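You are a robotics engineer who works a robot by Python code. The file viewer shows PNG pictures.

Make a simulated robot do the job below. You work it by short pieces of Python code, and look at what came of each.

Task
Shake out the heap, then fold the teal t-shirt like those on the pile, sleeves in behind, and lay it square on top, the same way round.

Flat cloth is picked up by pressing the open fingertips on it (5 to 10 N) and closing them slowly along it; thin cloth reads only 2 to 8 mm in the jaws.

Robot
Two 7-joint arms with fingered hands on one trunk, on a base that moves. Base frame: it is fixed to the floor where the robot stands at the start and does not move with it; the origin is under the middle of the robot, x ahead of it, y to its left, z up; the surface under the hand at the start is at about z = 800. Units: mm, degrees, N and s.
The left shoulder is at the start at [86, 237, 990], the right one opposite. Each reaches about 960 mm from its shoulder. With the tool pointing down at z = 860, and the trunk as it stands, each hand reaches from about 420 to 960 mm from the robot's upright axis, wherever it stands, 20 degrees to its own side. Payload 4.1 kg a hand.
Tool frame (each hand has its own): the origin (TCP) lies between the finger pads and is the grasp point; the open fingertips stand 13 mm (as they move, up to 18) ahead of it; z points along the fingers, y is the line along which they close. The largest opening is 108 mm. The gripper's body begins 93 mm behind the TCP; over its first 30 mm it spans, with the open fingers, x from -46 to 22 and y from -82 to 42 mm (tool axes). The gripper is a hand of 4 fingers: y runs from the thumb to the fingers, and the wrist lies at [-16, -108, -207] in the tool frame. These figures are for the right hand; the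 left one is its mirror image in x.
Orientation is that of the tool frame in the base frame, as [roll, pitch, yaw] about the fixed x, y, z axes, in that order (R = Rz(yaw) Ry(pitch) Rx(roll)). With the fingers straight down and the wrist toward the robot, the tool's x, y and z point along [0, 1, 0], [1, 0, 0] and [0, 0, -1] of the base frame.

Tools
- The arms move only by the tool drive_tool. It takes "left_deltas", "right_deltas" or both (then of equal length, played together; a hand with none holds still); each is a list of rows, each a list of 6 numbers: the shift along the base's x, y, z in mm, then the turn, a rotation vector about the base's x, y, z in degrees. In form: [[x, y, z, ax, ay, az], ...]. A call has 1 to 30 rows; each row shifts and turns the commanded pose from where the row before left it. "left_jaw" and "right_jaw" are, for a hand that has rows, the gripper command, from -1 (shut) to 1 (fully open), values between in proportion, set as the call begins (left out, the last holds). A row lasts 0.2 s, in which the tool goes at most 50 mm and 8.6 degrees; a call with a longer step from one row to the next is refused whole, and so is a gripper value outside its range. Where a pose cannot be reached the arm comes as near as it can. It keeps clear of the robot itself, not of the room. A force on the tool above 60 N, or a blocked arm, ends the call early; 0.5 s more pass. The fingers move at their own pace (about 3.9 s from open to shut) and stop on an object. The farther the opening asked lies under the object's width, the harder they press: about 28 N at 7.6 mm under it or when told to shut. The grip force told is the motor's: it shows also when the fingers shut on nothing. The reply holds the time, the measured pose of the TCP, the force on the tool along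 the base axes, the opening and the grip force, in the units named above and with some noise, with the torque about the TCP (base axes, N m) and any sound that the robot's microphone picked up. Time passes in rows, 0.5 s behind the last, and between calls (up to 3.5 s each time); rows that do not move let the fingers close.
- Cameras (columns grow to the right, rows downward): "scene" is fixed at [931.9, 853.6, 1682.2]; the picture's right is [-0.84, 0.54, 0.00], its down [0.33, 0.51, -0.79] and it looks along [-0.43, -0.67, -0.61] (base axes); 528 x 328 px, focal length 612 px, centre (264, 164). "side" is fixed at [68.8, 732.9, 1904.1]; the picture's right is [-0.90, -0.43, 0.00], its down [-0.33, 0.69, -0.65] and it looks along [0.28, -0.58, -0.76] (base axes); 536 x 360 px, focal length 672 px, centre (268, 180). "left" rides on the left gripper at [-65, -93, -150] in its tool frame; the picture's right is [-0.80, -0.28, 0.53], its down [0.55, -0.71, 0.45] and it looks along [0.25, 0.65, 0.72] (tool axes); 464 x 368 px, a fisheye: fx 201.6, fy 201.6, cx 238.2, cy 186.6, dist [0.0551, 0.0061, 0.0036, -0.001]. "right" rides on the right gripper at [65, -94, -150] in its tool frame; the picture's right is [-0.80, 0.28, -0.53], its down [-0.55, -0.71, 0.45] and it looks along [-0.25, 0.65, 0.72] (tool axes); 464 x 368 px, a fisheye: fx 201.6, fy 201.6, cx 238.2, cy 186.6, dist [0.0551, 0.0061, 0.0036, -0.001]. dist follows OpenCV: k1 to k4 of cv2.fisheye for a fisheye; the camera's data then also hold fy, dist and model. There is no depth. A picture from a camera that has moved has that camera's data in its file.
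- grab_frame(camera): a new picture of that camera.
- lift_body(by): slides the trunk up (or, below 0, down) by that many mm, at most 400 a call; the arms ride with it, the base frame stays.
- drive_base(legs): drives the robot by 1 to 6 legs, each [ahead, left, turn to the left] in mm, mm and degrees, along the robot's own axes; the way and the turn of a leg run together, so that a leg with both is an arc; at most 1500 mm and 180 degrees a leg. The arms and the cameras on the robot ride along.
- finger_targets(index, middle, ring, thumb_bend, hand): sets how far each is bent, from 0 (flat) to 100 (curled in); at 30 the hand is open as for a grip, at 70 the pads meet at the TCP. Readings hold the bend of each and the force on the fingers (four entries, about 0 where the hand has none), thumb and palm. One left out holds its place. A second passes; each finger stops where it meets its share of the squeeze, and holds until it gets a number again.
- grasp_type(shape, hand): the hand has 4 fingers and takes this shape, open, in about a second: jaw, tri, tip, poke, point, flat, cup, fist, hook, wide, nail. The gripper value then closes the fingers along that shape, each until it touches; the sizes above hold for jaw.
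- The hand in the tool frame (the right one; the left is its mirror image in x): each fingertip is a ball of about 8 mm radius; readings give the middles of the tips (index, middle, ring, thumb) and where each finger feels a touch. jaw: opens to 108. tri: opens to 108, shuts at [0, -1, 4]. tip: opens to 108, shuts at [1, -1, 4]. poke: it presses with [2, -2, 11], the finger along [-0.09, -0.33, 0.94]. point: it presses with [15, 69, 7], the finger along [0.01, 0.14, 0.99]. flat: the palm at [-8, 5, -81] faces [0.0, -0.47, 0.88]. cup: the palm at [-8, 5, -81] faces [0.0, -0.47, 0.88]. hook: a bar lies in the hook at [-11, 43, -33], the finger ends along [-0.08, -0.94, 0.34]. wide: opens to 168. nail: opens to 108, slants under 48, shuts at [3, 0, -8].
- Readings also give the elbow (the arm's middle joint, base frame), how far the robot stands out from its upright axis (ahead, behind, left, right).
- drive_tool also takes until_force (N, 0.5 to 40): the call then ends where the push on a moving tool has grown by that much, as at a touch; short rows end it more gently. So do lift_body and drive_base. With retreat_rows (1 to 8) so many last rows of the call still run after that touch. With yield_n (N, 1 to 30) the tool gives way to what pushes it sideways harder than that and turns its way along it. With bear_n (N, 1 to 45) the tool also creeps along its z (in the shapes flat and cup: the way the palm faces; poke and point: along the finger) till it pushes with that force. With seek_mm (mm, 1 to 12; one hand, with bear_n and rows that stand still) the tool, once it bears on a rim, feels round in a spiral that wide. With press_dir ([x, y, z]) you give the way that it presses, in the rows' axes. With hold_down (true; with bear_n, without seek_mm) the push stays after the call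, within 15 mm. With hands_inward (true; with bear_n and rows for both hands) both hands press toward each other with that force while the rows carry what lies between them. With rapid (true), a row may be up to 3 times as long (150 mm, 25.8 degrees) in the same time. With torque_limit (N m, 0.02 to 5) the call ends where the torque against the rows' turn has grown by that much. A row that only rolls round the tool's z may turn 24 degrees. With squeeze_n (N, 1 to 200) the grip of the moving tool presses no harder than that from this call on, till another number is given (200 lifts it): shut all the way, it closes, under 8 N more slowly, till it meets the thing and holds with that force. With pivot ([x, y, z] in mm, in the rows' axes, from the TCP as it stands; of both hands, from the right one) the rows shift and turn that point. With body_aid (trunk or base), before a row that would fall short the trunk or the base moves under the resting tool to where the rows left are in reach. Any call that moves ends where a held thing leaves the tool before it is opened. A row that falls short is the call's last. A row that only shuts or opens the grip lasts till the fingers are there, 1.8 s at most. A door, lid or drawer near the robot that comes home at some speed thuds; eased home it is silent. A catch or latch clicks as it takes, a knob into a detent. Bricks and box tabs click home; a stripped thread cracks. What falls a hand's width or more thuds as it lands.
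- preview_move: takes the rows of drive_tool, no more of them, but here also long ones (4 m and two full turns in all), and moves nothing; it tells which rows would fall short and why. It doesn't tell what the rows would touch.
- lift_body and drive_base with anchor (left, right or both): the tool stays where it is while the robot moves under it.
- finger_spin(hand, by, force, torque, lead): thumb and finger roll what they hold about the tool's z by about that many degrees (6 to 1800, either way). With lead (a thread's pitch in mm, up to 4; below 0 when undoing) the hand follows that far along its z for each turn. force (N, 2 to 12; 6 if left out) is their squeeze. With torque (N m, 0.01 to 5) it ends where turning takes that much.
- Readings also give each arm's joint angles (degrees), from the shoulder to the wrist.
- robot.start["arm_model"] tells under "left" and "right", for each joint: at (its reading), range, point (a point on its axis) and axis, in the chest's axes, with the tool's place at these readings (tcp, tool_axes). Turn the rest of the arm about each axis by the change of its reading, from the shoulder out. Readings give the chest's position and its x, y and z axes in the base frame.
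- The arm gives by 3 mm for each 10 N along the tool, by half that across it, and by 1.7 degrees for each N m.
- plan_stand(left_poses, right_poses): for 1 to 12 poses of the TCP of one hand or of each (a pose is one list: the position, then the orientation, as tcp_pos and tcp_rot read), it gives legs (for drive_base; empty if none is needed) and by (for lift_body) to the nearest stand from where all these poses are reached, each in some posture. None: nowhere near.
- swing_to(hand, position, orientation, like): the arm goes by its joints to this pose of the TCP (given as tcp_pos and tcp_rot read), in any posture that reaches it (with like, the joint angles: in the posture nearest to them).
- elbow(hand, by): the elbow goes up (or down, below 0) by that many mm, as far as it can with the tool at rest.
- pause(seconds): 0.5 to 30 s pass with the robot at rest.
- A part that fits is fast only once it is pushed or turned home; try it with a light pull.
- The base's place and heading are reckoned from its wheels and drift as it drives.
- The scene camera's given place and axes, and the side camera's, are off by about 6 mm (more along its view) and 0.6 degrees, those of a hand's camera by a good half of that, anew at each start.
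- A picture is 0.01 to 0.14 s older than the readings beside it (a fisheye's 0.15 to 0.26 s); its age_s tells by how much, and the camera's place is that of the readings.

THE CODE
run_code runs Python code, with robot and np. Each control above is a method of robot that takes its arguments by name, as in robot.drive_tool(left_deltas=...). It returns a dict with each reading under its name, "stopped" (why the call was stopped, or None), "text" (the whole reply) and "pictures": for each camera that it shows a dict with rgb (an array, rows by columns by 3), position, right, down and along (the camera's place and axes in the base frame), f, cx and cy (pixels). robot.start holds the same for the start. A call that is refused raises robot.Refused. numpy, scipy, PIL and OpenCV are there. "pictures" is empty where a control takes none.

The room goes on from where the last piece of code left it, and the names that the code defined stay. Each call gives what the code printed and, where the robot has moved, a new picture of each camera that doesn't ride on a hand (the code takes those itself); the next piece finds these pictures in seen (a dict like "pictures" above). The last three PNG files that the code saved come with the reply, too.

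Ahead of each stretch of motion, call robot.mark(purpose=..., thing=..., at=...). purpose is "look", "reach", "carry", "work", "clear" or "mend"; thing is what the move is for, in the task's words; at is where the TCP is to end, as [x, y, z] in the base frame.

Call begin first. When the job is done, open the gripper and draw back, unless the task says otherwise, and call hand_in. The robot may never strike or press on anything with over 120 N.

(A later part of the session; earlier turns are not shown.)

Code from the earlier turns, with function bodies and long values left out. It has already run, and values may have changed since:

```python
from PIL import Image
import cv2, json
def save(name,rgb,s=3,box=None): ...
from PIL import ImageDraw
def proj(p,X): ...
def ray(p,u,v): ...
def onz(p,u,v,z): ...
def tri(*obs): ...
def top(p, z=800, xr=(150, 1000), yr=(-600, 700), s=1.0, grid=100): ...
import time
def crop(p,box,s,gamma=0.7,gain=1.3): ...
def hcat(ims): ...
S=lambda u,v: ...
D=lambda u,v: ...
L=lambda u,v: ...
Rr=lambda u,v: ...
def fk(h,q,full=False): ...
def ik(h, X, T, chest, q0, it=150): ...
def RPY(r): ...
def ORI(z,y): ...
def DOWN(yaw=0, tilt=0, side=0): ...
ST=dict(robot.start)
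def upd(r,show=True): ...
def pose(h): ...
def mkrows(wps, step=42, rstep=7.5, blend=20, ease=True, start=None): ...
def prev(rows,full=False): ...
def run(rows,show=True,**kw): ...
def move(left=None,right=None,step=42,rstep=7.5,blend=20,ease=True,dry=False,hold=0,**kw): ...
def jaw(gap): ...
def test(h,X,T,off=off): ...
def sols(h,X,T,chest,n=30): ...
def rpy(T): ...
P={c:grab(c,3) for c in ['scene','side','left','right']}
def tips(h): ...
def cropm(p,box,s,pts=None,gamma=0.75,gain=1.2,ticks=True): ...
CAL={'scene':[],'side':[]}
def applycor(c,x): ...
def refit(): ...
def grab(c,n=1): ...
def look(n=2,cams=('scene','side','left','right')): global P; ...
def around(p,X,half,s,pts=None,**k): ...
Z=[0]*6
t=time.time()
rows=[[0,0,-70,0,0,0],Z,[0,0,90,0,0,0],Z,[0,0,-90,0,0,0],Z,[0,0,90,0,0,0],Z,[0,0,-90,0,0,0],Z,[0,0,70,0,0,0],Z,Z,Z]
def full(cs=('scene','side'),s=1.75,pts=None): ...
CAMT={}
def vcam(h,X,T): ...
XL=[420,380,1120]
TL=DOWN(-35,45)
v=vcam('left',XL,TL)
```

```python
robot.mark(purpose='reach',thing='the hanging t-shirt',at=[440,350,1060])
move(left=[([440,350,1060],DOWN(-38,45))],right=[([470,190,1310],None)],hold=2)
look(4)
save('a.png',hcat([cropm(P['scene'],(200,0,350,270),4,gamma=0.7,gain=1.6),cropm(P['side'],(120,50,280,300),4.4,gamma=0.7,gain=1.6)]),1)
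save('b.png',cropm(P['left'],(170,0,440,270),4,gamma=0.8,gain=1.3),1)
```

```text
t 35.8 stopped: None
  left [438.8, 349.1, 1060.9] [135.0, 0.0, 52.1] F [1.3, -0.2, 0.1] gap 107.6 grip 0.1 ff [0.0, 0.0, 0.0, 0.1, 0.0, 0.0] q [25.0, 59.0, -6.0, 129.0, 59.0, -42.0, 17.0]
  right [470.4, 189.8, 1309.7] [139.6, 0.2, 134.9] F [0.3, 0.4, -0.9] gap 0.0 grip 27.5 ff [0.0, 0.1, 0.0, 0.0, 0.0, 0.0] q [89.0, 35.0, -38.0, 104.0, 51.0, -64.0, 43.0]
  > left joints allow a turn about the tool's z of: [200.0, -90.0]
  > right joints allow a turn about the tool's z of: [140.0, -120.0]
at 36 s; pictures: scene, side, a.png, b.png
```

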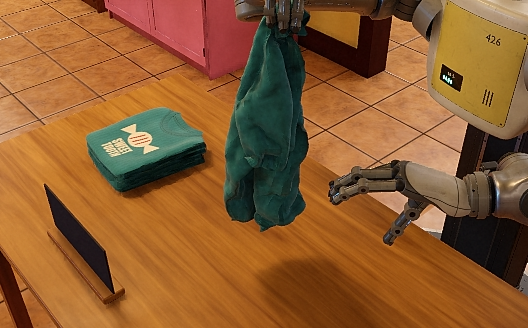

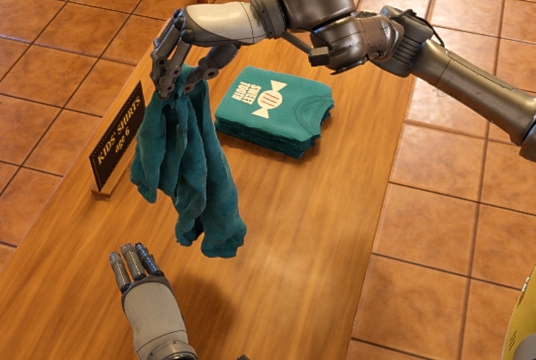

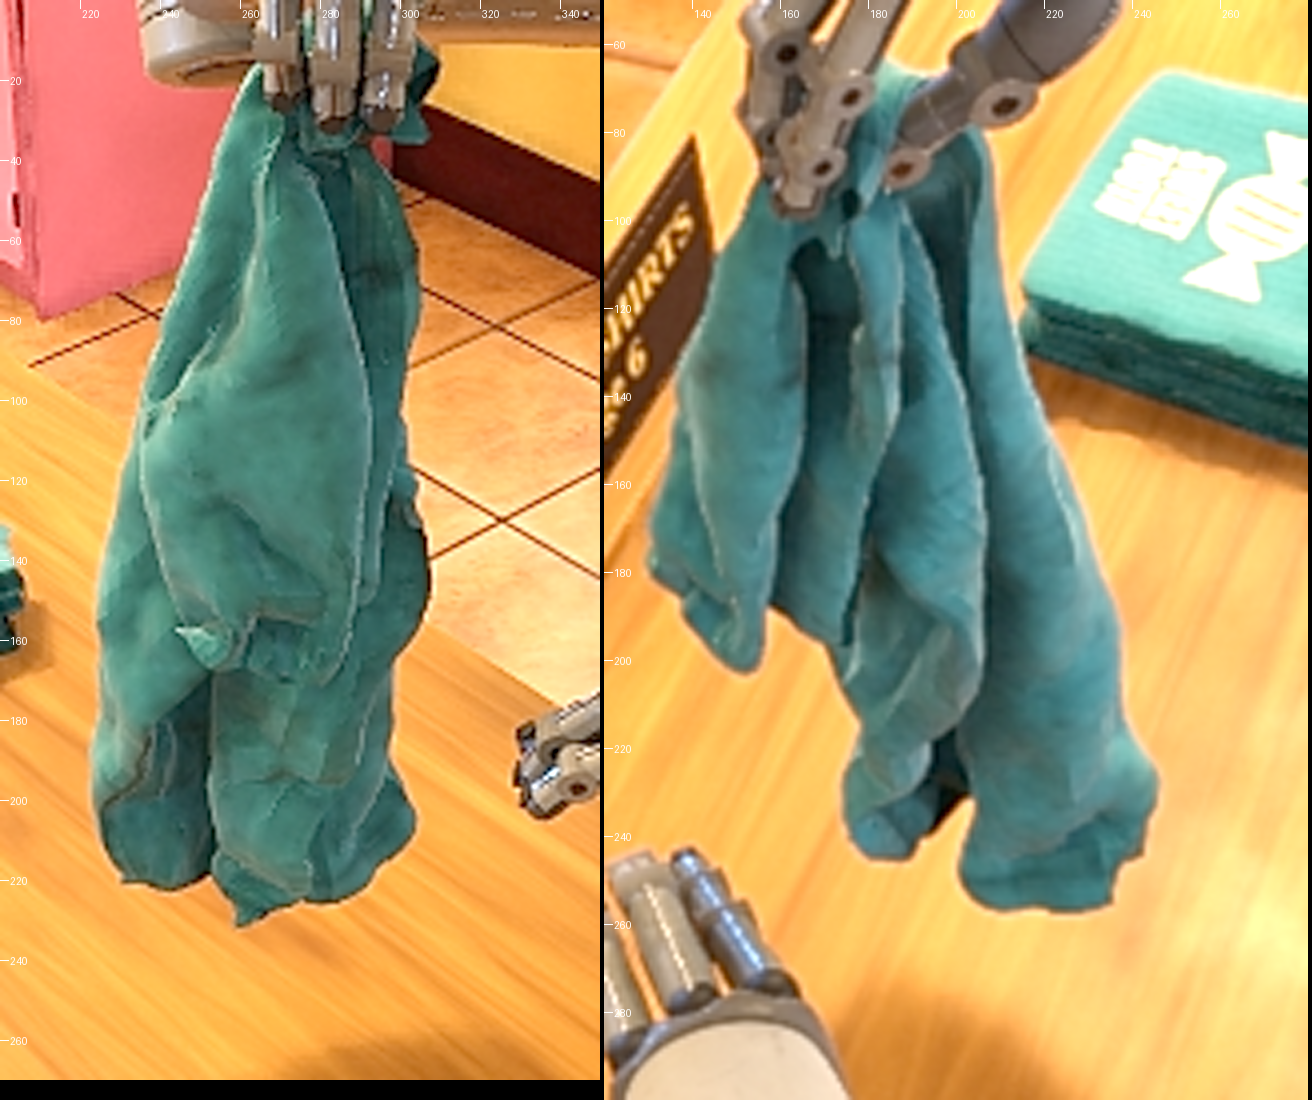

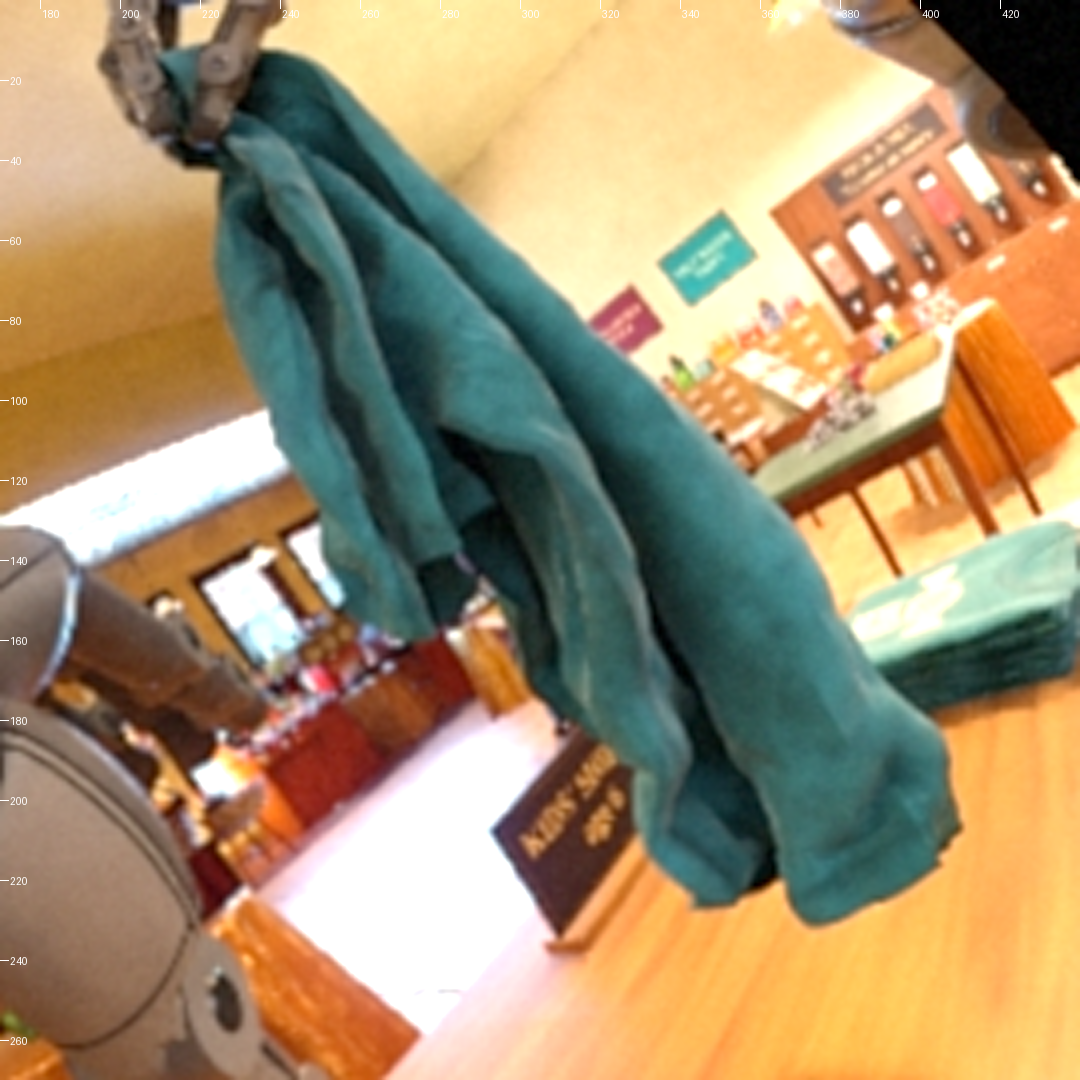

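```python
look(8)
def enh(p,box,s,clip=3.0):
    a=p['rgbf'][box[1]:box[3],box[0]:box[2]]
    g=(a[...,1]*0.6+a[...,2]*0.4).astype(np.float32)
    m=(a[...,1]>a[...,0]*1.05)
    g2=cv2.resize(g,None,fx=s,fy=s,interpolation=cv2.INTER_LANCZOS4); mm=cv2.resize(m.astype(np.float32),None,fx=s,fy=s,interpolation=cv2.INTER_LINEAR)
    lg=np.log(g2.clip(5,255)); w=(mm>0.5).astype(np.float32)
    b=cv2.GaussianBlur(lg*w,(0,0),s*5)/(cv2.GaussianBlur(w,(0,0),s*5)+1e-4)
    o=(0.55+(lg-b)*1.6+(b-b[w>0].mean())*0.4).clip(0,1)*255
    o=np.stack([o]*3,-1); o[w==0]=(120,70,40)
    im=Image.fromarray(o.astype(np.uint8)); d=ImageDraw.Draw(im)
    for u in range((box[0]//20+1)*20,box[2],20): d.line([((u-box[0])*s,0),((u-box[0])*s,8)],fill='yellow'); d.text(((u-box[0])*s+2,8),str(u),fill='yellow')
    for v in range((box[1]//20+1)*20,box[3],20): d.line([(0,(v-box[1])*s),(8,(v-box[1])*s)],fill='yellow'); d.text((10,(v-box[1])*s-5),str(v),fill='yellow')
    return np.array(im)
save('a.png',hcat([enh(P['scene'],(215,10,315,240),5),enh(P['side'],(125,60,255,265),5.5)]),1)
save('b.png',enh(P['left'],(195,0,420,240),4.5),1)
save('c.png',enh(P['right'],(100,180,310,368),5),1)
```

```text
at 36 s; pictures: a.png, b.png, c.png
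```

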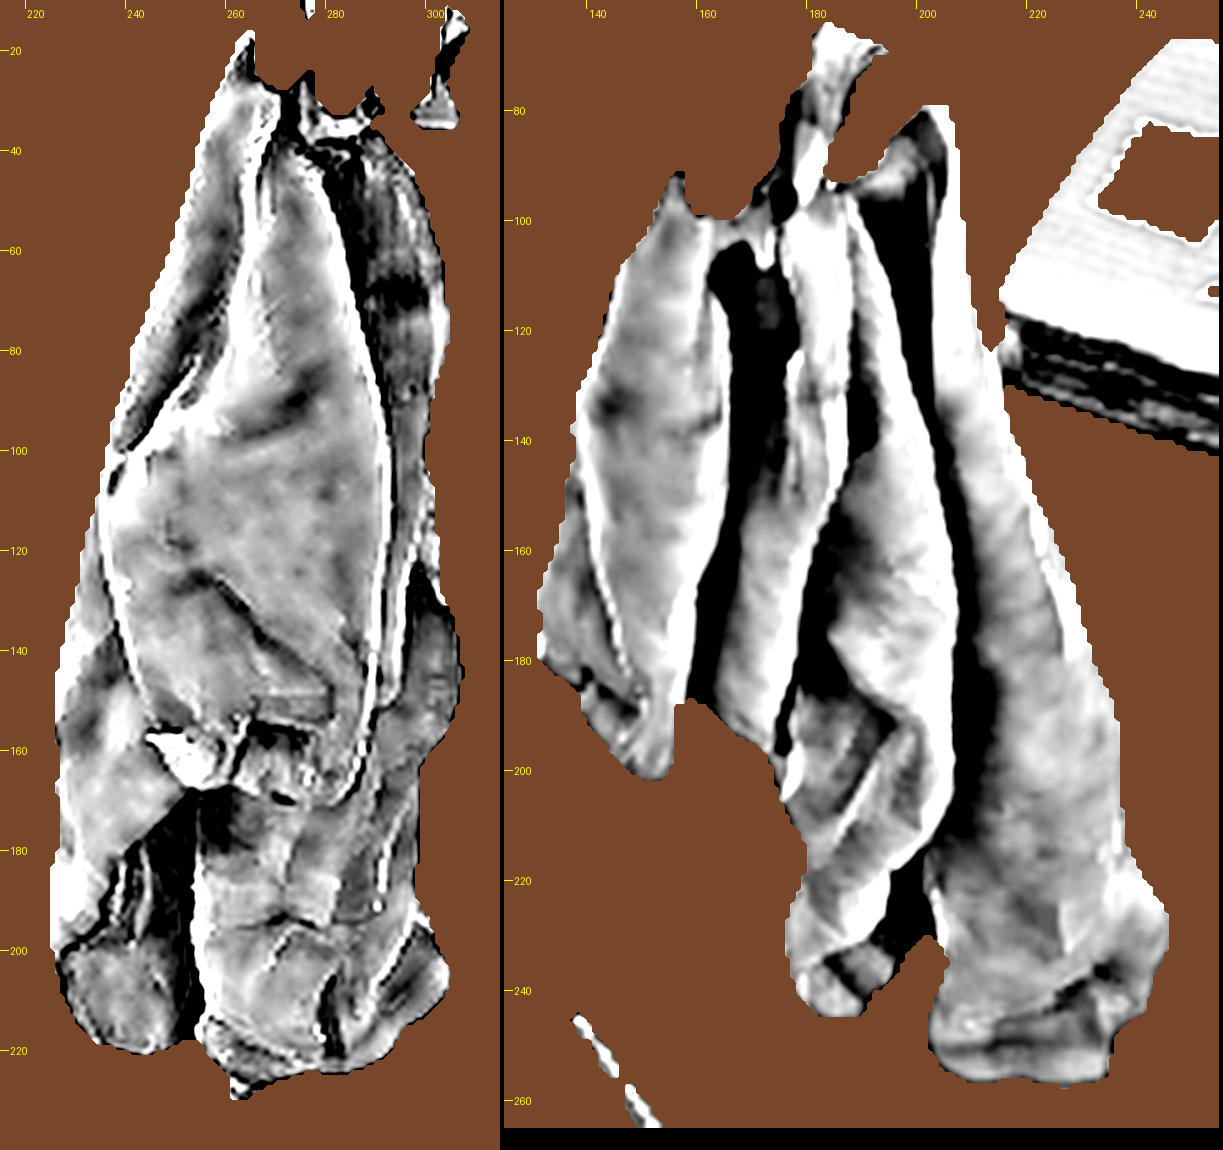

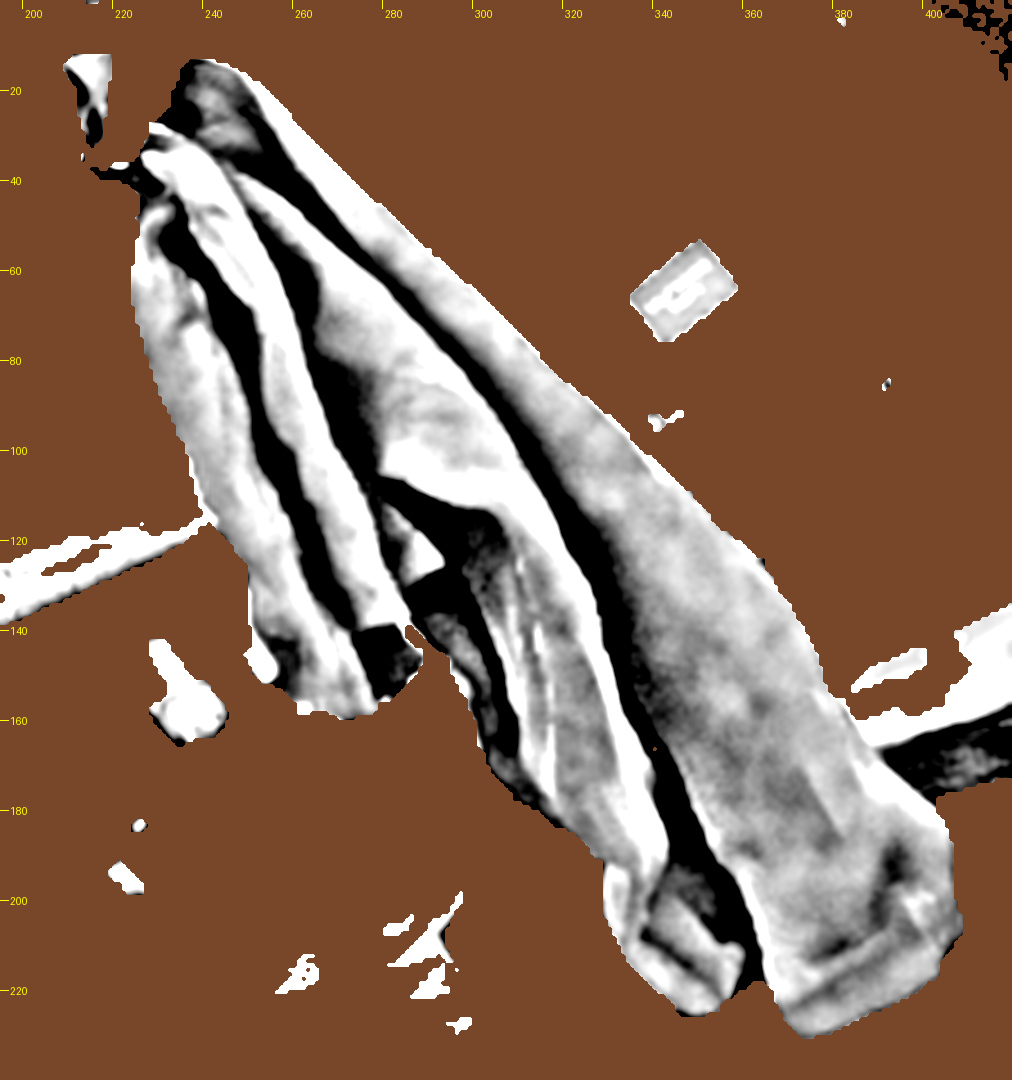

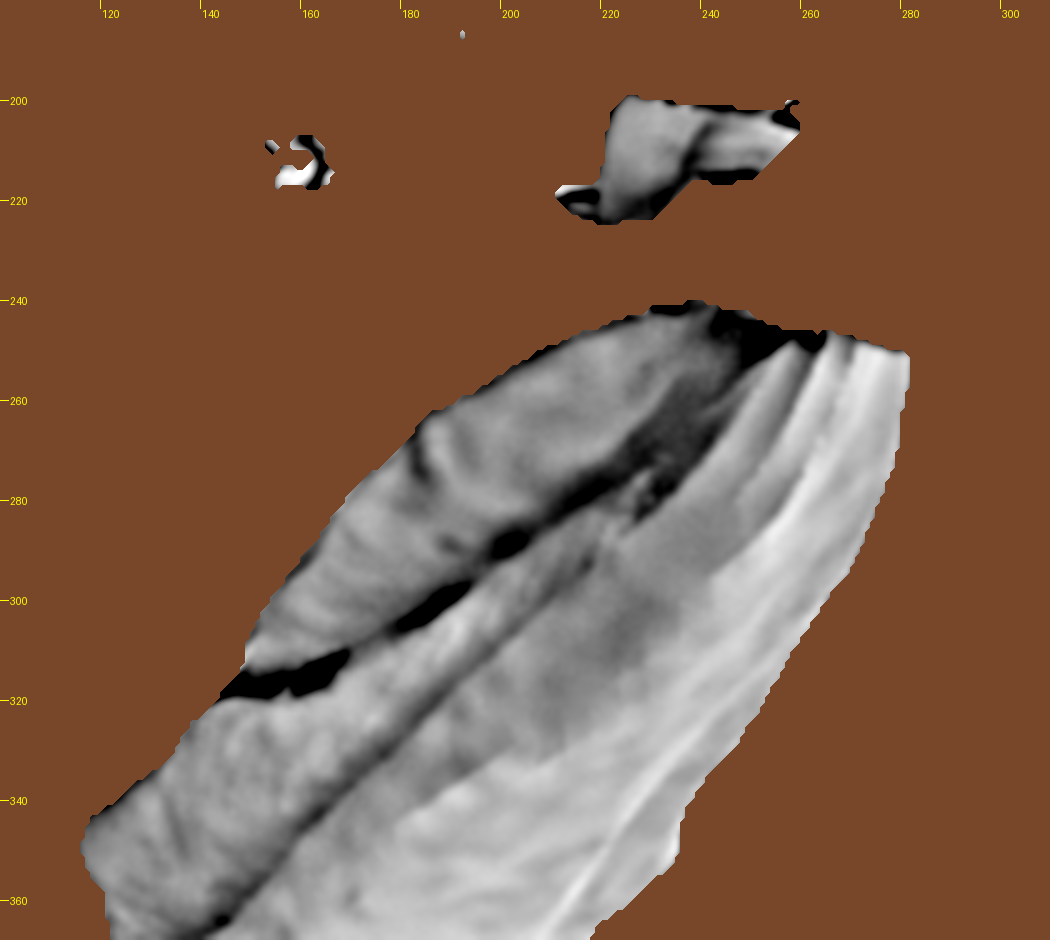

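```python
def curve3(cA,A,others):
    out=[]
    for uv in A:
        d=ray(P[cA],*uv); o=P[cA]['position']; ts=np.arange(100,1500,1.0); X=o+ts[:,None]*d
        err=np.zeros(len(ts)); es=[]
        for c,B in others.items():
            B=np.array(B,float); Bd=np.vstack([np.linspace(B[i],B[i+1],40) for i in range(len(B)-1)])
            e=np.linalg.norm(proj(P[c],X)[:,None]-Bd[None],axis=2).min(1); err+=e**2; es.append(e)
        i=err.argmin(); out.append(X[i]); print(uv,X[i].round(),[round(e[i],1) for e in es])
    return np.array(out)
f1_scene=[(279,45),(285,70),(289,90),(291,110),(291,130),(289,150),(286,165)]
f1_side=[(162,112),(165,125),(165,150),(161,170),(158,187),(154,200)]
f1_left=[(230,52),(240,63),(245,78),(251,100),(259,118),(268,140),(277,156)]
E1=curve3('scene',f1_scene,{'side':f1_side,'left':f1_left})
f2_scene=[(297,45),(302,60),(303,80),(300,100),(298,120),(296,146)]
f2_side=[(186,103),(188,120),(186,150),(180,170),(177,185),(175,197)]
f2_left=[(243,40),(254,60),(261,80),(269,103),(277,120),(284,138)]
E2=curve3('scene',f2_scene,{'side':f2_side,'left':f2_left})
print('tip',tri((P['scene'],245,157),(P['side'],131,178),(P['left'],250,146)))
print('backfold',tri((P['scene'],237,105),(P['side'],137,140)))
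save('a.png',hcat([cropm(P['scene'],(215,10,325,190),5,np.vstack([E1,E2]),0.7,1.6),cropm(P['side'],(120,60,220,220),5.5,np.vstack([E1,E2]),0.7,1.6),cropm(P['left'],(195,0,325,180),5,np.vstack([E1,E2]),0.8,1.4)]),1)
```

```text
(279, 45) [ 483.  182. 1281.] [np.float64(15.0), np.float64(5.9)]
(285, 70) [ 478.  192. 1244.] [np.float64(1.3), np.float64(1.8)]
(289, 90) [ 477.  201. 1214.] [np.float64(0.8), np.float64(0.5)]
(291, 110) [ 480.  212. 1185.] [np.float64(0.7), np.float64(0.2)]
(291, 130) [ 484.  219. 1154.] [np.float64(0.1), np.float64(0.1)]
(289, 150) [ 490.  224. 1122.] [np.float64(0.2), np.float64(0.3)]
(286, 165) [ 496.  226. 1096.] [np.float64(1.8), np.float64(1.0)]
(297, 45) [ 448.  178. 1270.] [np.float64(1.2), np.float64(5.9)]
(302, 60) [ 445.  188. 1249.] [np.float64(0.4), np.float64(0.2)]
(303, 80) [ 446.  194. 1218.] [np.float64(0.4), np.float64(0.2)]
(300, 100) [ 454.  199. 1188.] [np.float64(1.4), np.float64(1.3)]
(298, 120) [ 461.  206. 1157.] [np.float64(2.0), np.float64(1.4)]
(296, 146) [ 469.  213. 1115.] [np.float64(2.0), np.float64(1.1)]
tip (array([ 551.7,  212.6, 1123.8]), [array([6.1, 1.3]), array([-4.7, -6.1]), array([3.5, 1.4])])
backfold (array([ 544.3,  177.8, 1185.2]), [array([5.6, 7.3]), array([ 0. , -9.3])])
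at 36 s; pictures: a.png
```

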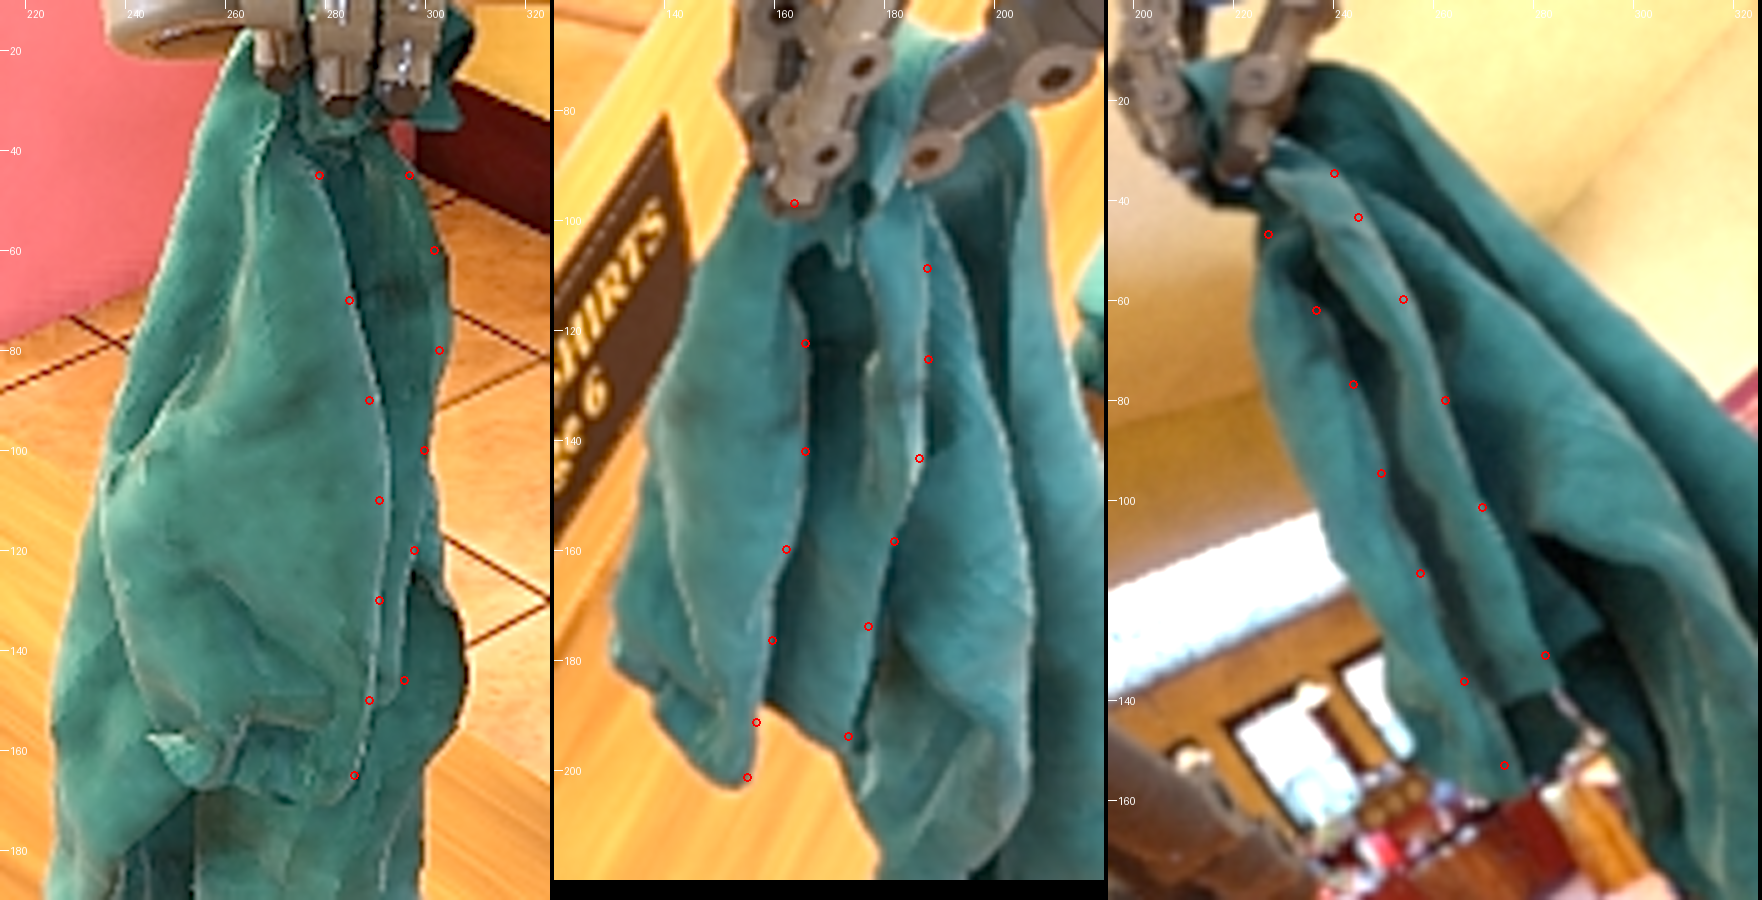

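```python
def hv(az,el=0): 
    a,e=np.radians([az,el]); return np.array([np.cos(a)*np.cos(e),np.sin(a)*np.cos(e),np.sin(e)])
TG=ORI(hv(-40,-9),hv(-130,-8)); print(TG.round(2))
edge=np.array([479,208.5,1193.])
XG=edge+TG[:,2]*20-TG[:,1]*12
XP=XG-TG[:,2]*65
print(XG,XP)
move(left=[(XP,TG),(XG,TG)],dry=True)
def chest(): return (np.array(ST['chest position'],float),ST['robot x, y, heading'][2])
print(ik('left',XG,TG,chest(),ST['left_joint angles']))
```

```text
[[ 0.03 -0.65  0.76]
 [-0.2  -0.74 -0.63]
 [ 0.98 -0.14 -0.16]]
[ 501.97017659  204.74184889 1191.50090447] [ 452.79032088  246.00864768 1201.6691447 ]
17 rows
preview: every row is in reach
left fingertips at the last pose, as now bent (base frame): [[465.0, 158.0, 1174.0], [465.0, 153.0, 1192.0], [463.0, 152.0, 1211.0], [544.0, 247.0, 1207.0]]
(array([  61.5384993 ,   51.92569746,  -18.09043356,  102.07921349,
        113.30054919,  -58.58173359, -111.78239169]), np.float64(0.008589162536261637), np.float64(0.0020109362815386913))
at 36 s; pictures: scene, side
```

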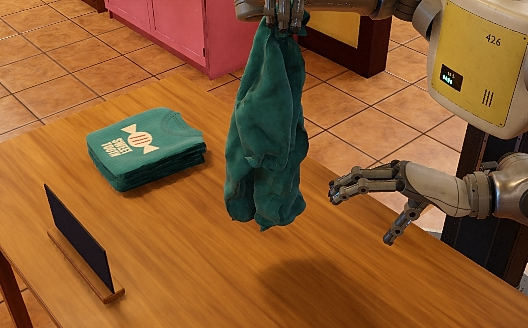

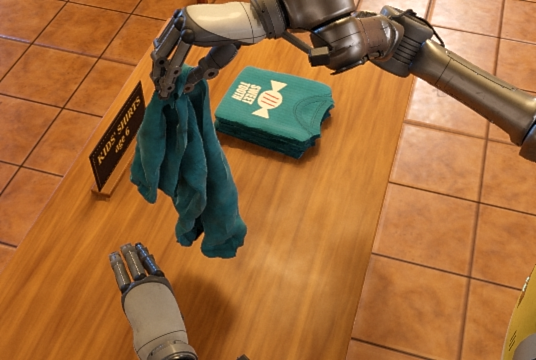

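```python
XP=XG-TG[:,2]*70
robot.mark(purpose='reach',thing='shoulder of the t-shirt',at=XG.round().tolist())
move(left=[(XP,TG)],left_jaw=jaw(40),rstep=8.4)
print(ST['left_fingertips'])
look(5)
tp=tips('left')
save('a.png',hcat([cropm(P['scene'],(215,0,375,190),5,tp,0.7,1.5),cropm(P['side'],(100,60,240,240),5.5,tp,0.7,1.5)]),1)
save('b.png',cropm(P['left'],(60,20,464,368),3.3,tp,0.75,1.4),1)
```

```text
t 39.5 stopped: None
  left [449.1, 249.4, 1203.7] [-139.5, -78.1, -81.2] F [1.7, 0.6, 0.2] gap 40.8 grip 0.1 ff [0.1, 0.0, 0.0, 0.0, 0.0, 0.0] q [55.0, 56.0, -7.0, 111.0, 115.0, -63.0, -106.0]
  right [470.4, 190.0, 1309.7] [139.6, 0.2, 134.9] F [1.3, -0.3, -1.5] gap 0.0 grip 28.0 ff [0.0, 0.0, 0.1, 0.0, 0.1, 0.1] q [89.0, 35.0, -38.0, 104.0, 51.0, -64.0, 43.0]
  > left joints allow a turn about the tool's z of: [250.0, -60.0]
[[-8.0, 26.5, 3.7], [10.7, 27.2, 3.3], [26.7, 27.4, -0.2], [2.1, -27.9, 3.3]]
at 40 s; pictures: scene, side, a.png, b.png
```

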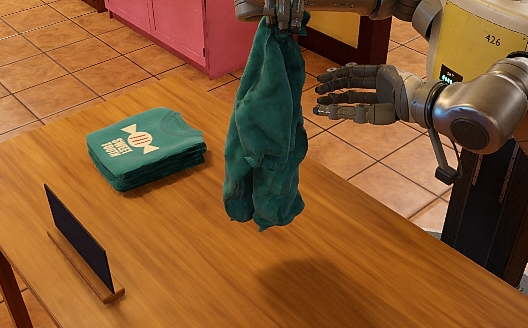

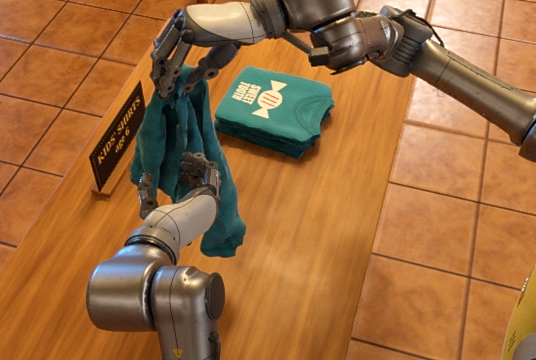

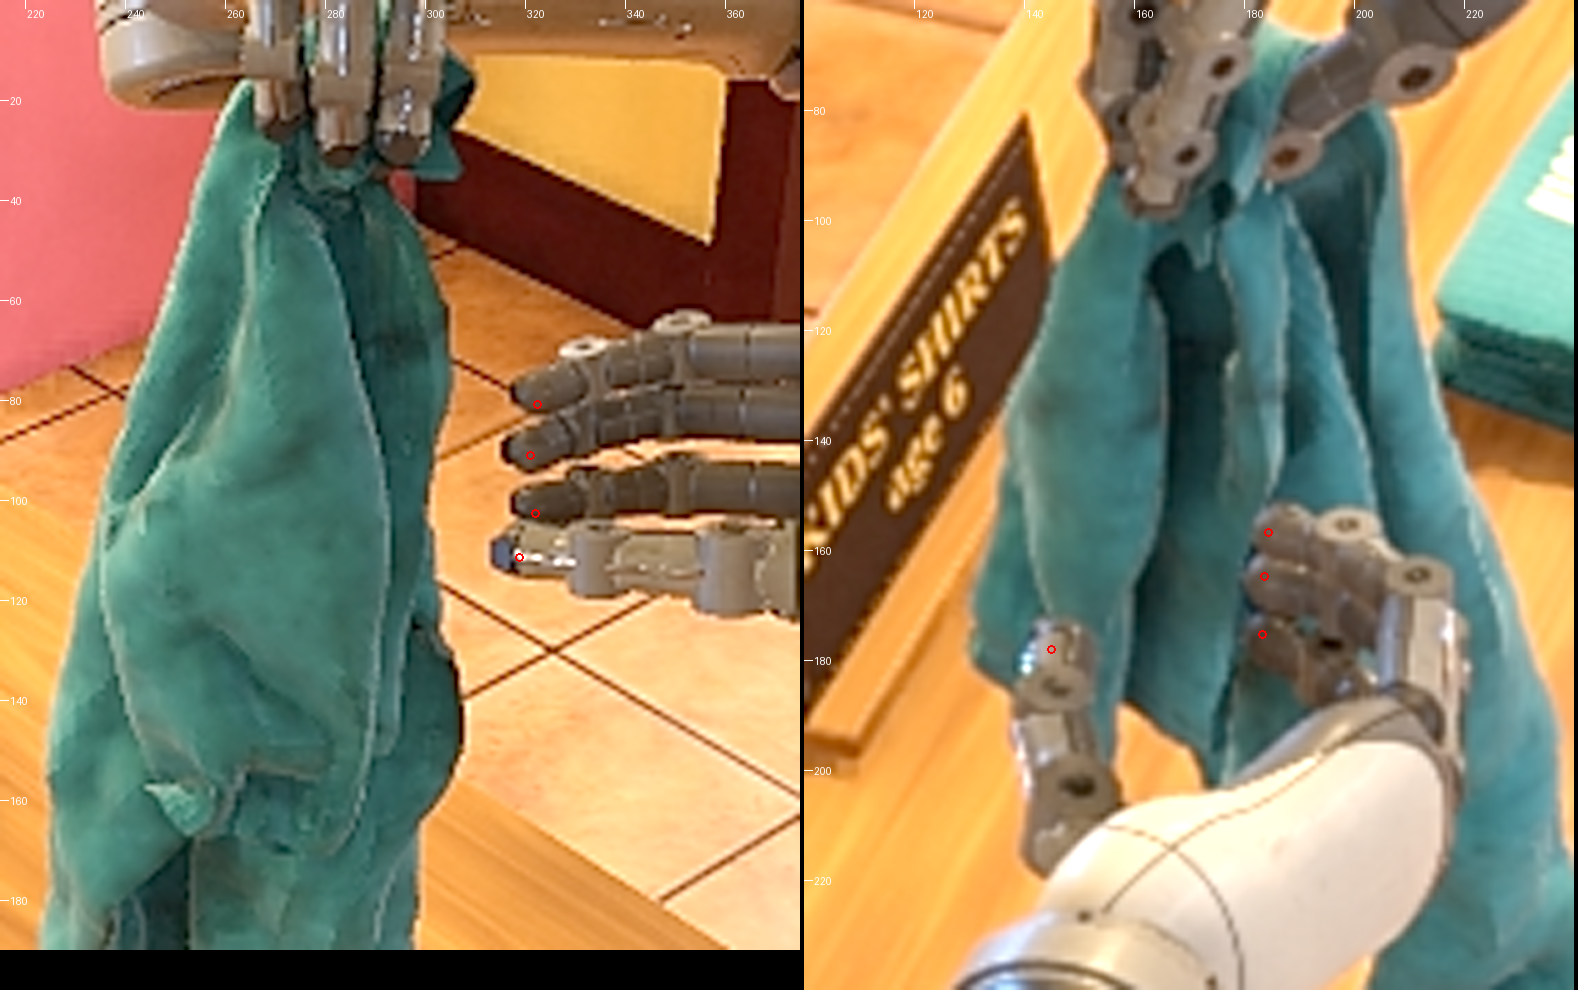

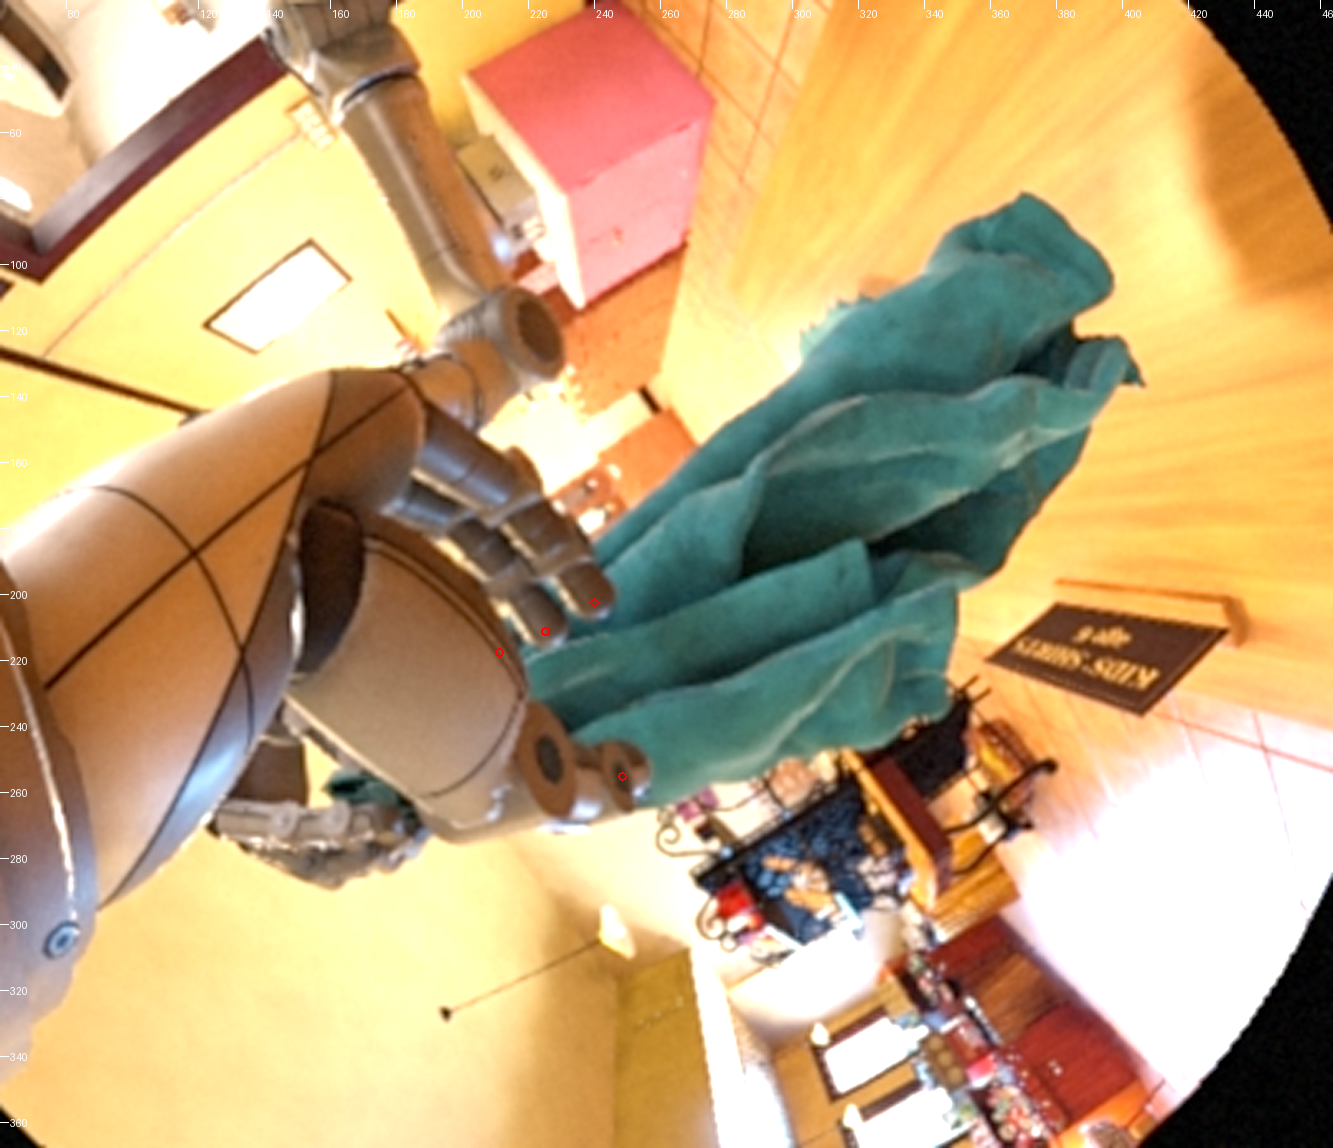

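```python
CAL['scene']+=[(tp[3],np.array([318,110.7]),1),(tp[1],np.array([319.5,90]),1),(tp[0],np.array([321.5,100.7]),1)]
CAL['side']+=[(tp[3],np.array([146.5,178]),1),(tp[1],np.array([184.5,165]),1)]
refit()
XG=edge+TG[:,2]*19-TG[:,1]*14
move(left=[(XG,TG)],step=22)
look(3)
tp=tips('left')
save('a.png',hcat([cropm(P['scene'],(215,0,375,190),5,tp,0.7,1.5),cropm(P['side'],(100,60,240,240),5.5,tp,0.7,1.5)]),1)
save('b.png',cropm(P['left'],(140,100,400,320),4,tp,0.75,1.4),1)
```

```text
scene [-1.33 -2.2  -4.   -0.37 -0.33 -0.  ] [-0.1 -0.3 -0.1 -0.1 -0.2 -0.6  0.  -0.2  0.7  0.1 -0.3  1.1]
side [-0.08  0.81  1.56 -0.18  0.38 -0.11] [ 0.2 -0.1  0.4  0.2 -0.5 -0.   0.  -0.1]
t 41.0 stopped: None
  left [502.6, 206.8, 1191.6] [-138.7, -77.8, -82.0] F [1.3, 1.3, 1.0] gap 40.8 grip 0.1 ff [0.0, 0.0, 0.0, 0.1, 0.0, 0.0] q [61.0, 49.0, -14.0, 103.0, 110.0, -62.0, -110.0]
  right [470.2, 189.8, 1309.8] [139.6, 0.2, 134.9] F [1.1, -0.9, 0.2] gap 0.0 grip 28.2 ff [0.0, 0.0, 0.0, 0.0, 0.0, 0.1] q [89.0, 35.0, -38.0, 104.0, 51.0, -64.0, 43.0]
  > left joints allow a turn about the tool's z of: [260.0, -60.0]
at 41 s; pictures: scene, side, a.png, b.png
```

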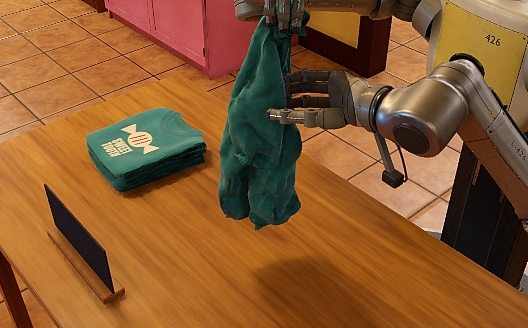

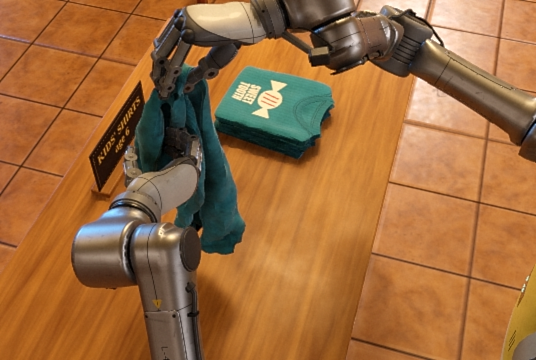

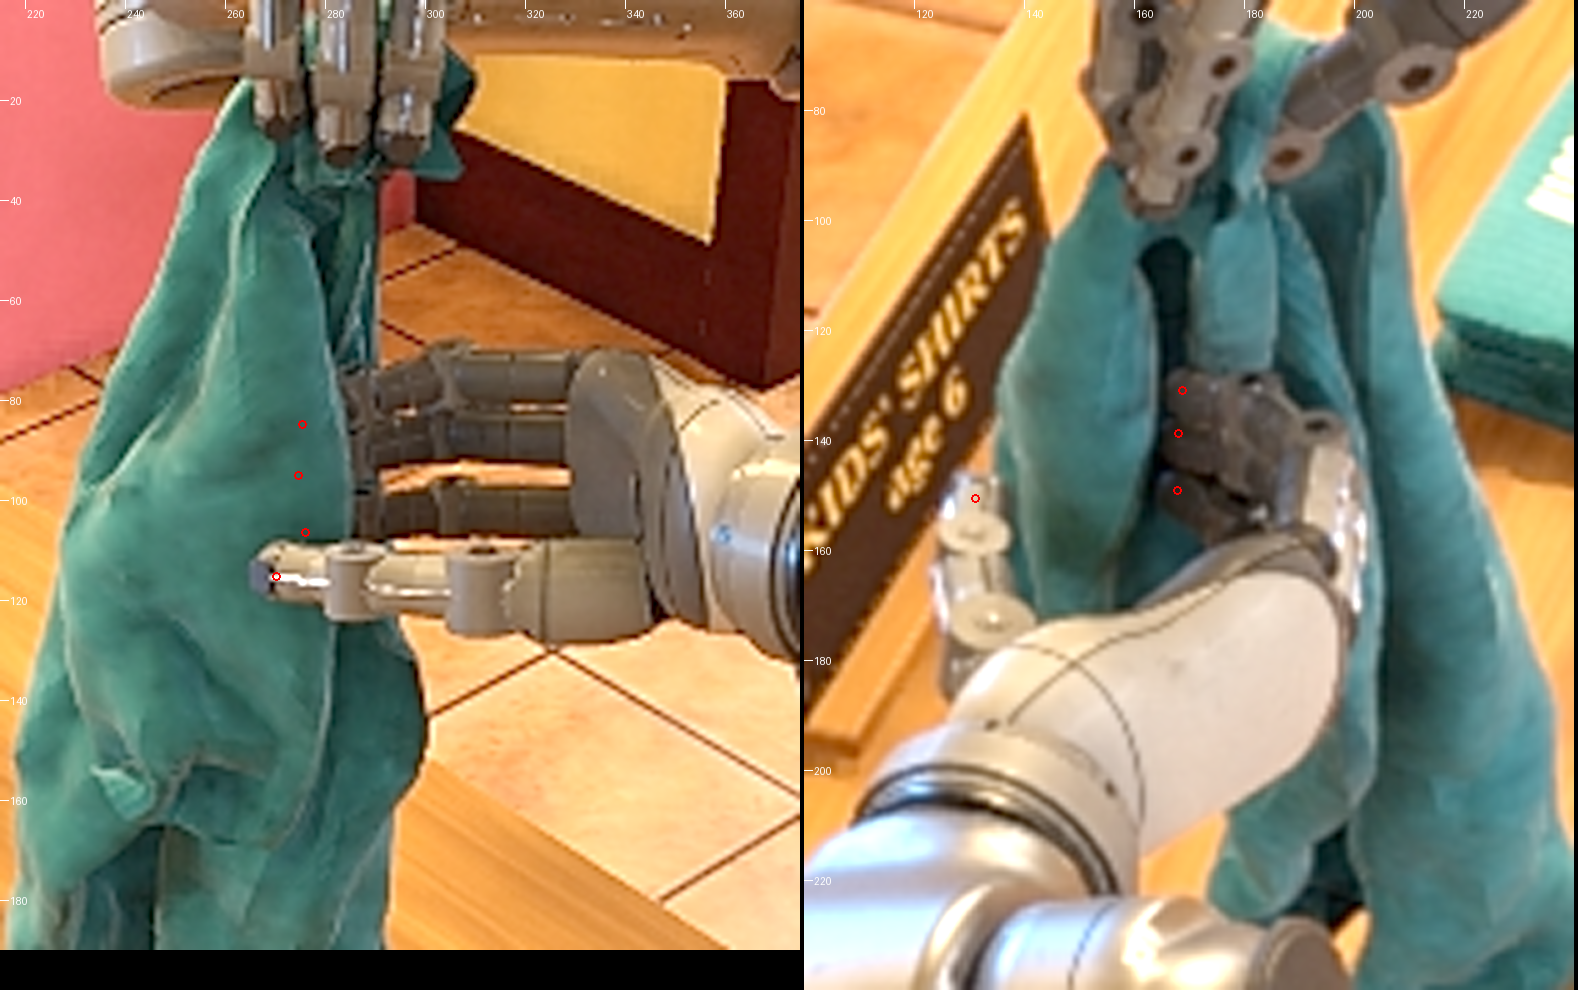

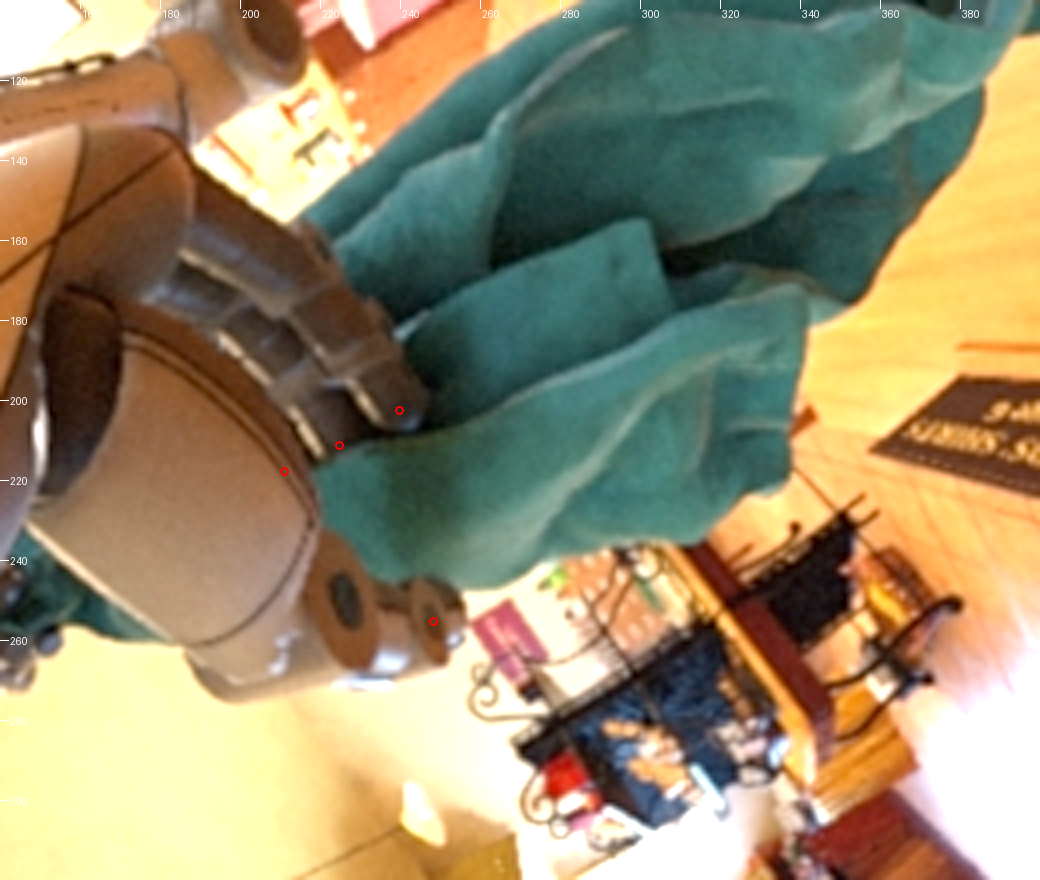

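```python
d=TG[:,2]*2
r=upd(robot.drive_tool(left_deltas=[[*d,0,0,0]]*2+[Z]*7,left_jaw=-1))
print(ST['left_fingertips'])
look(2)
tp=tips('left')
save('a.png',hcat([cropm(P['scene'],(215,0,375,190),4,None,0.7,1.5),cropm(P['side'],(100,60,240,240),4,None,0.7,1.5),cropm(P['left'],(170,130,360,290),3.5,None,0.75,1.4)]),1)
```

```text
t 44.7 stopped: None
  left [505.8, 203.8, 1191.4] [-138.7, -77.8, -82.0] F [0.9, 1.6, 0.8] gap 0.0 grip 19.0 ff [0.0, 0.1, 0.1, 0.1, 0.0, 0.0] q [61.0, 49.0, -15.0, 102.0, 110.0, -62.0, -110.0]
  right [470.5, 189.7, 1309.7] [139.6, 0.2, 134.9] F [1.0, -0.8, 0.1] gap 0.0 grip 27.7 ff [0.0, 0.1, 0.1, 0.0, 0.1, 0.0] q [89.0, 35.0, -38.0, 104.0, 51.0, -64.0, 43.0]
  > left joints allow a turn about the tool's z of: [260.0, -60.0]
[[-8.6, 4.2, 4.2], [9.5, 3.0, 5.3], [26.9, -0.1, 1.0], [-0.5, -12.4, 5.3]]
at 45 s; pictures: scene, side, a.png
```

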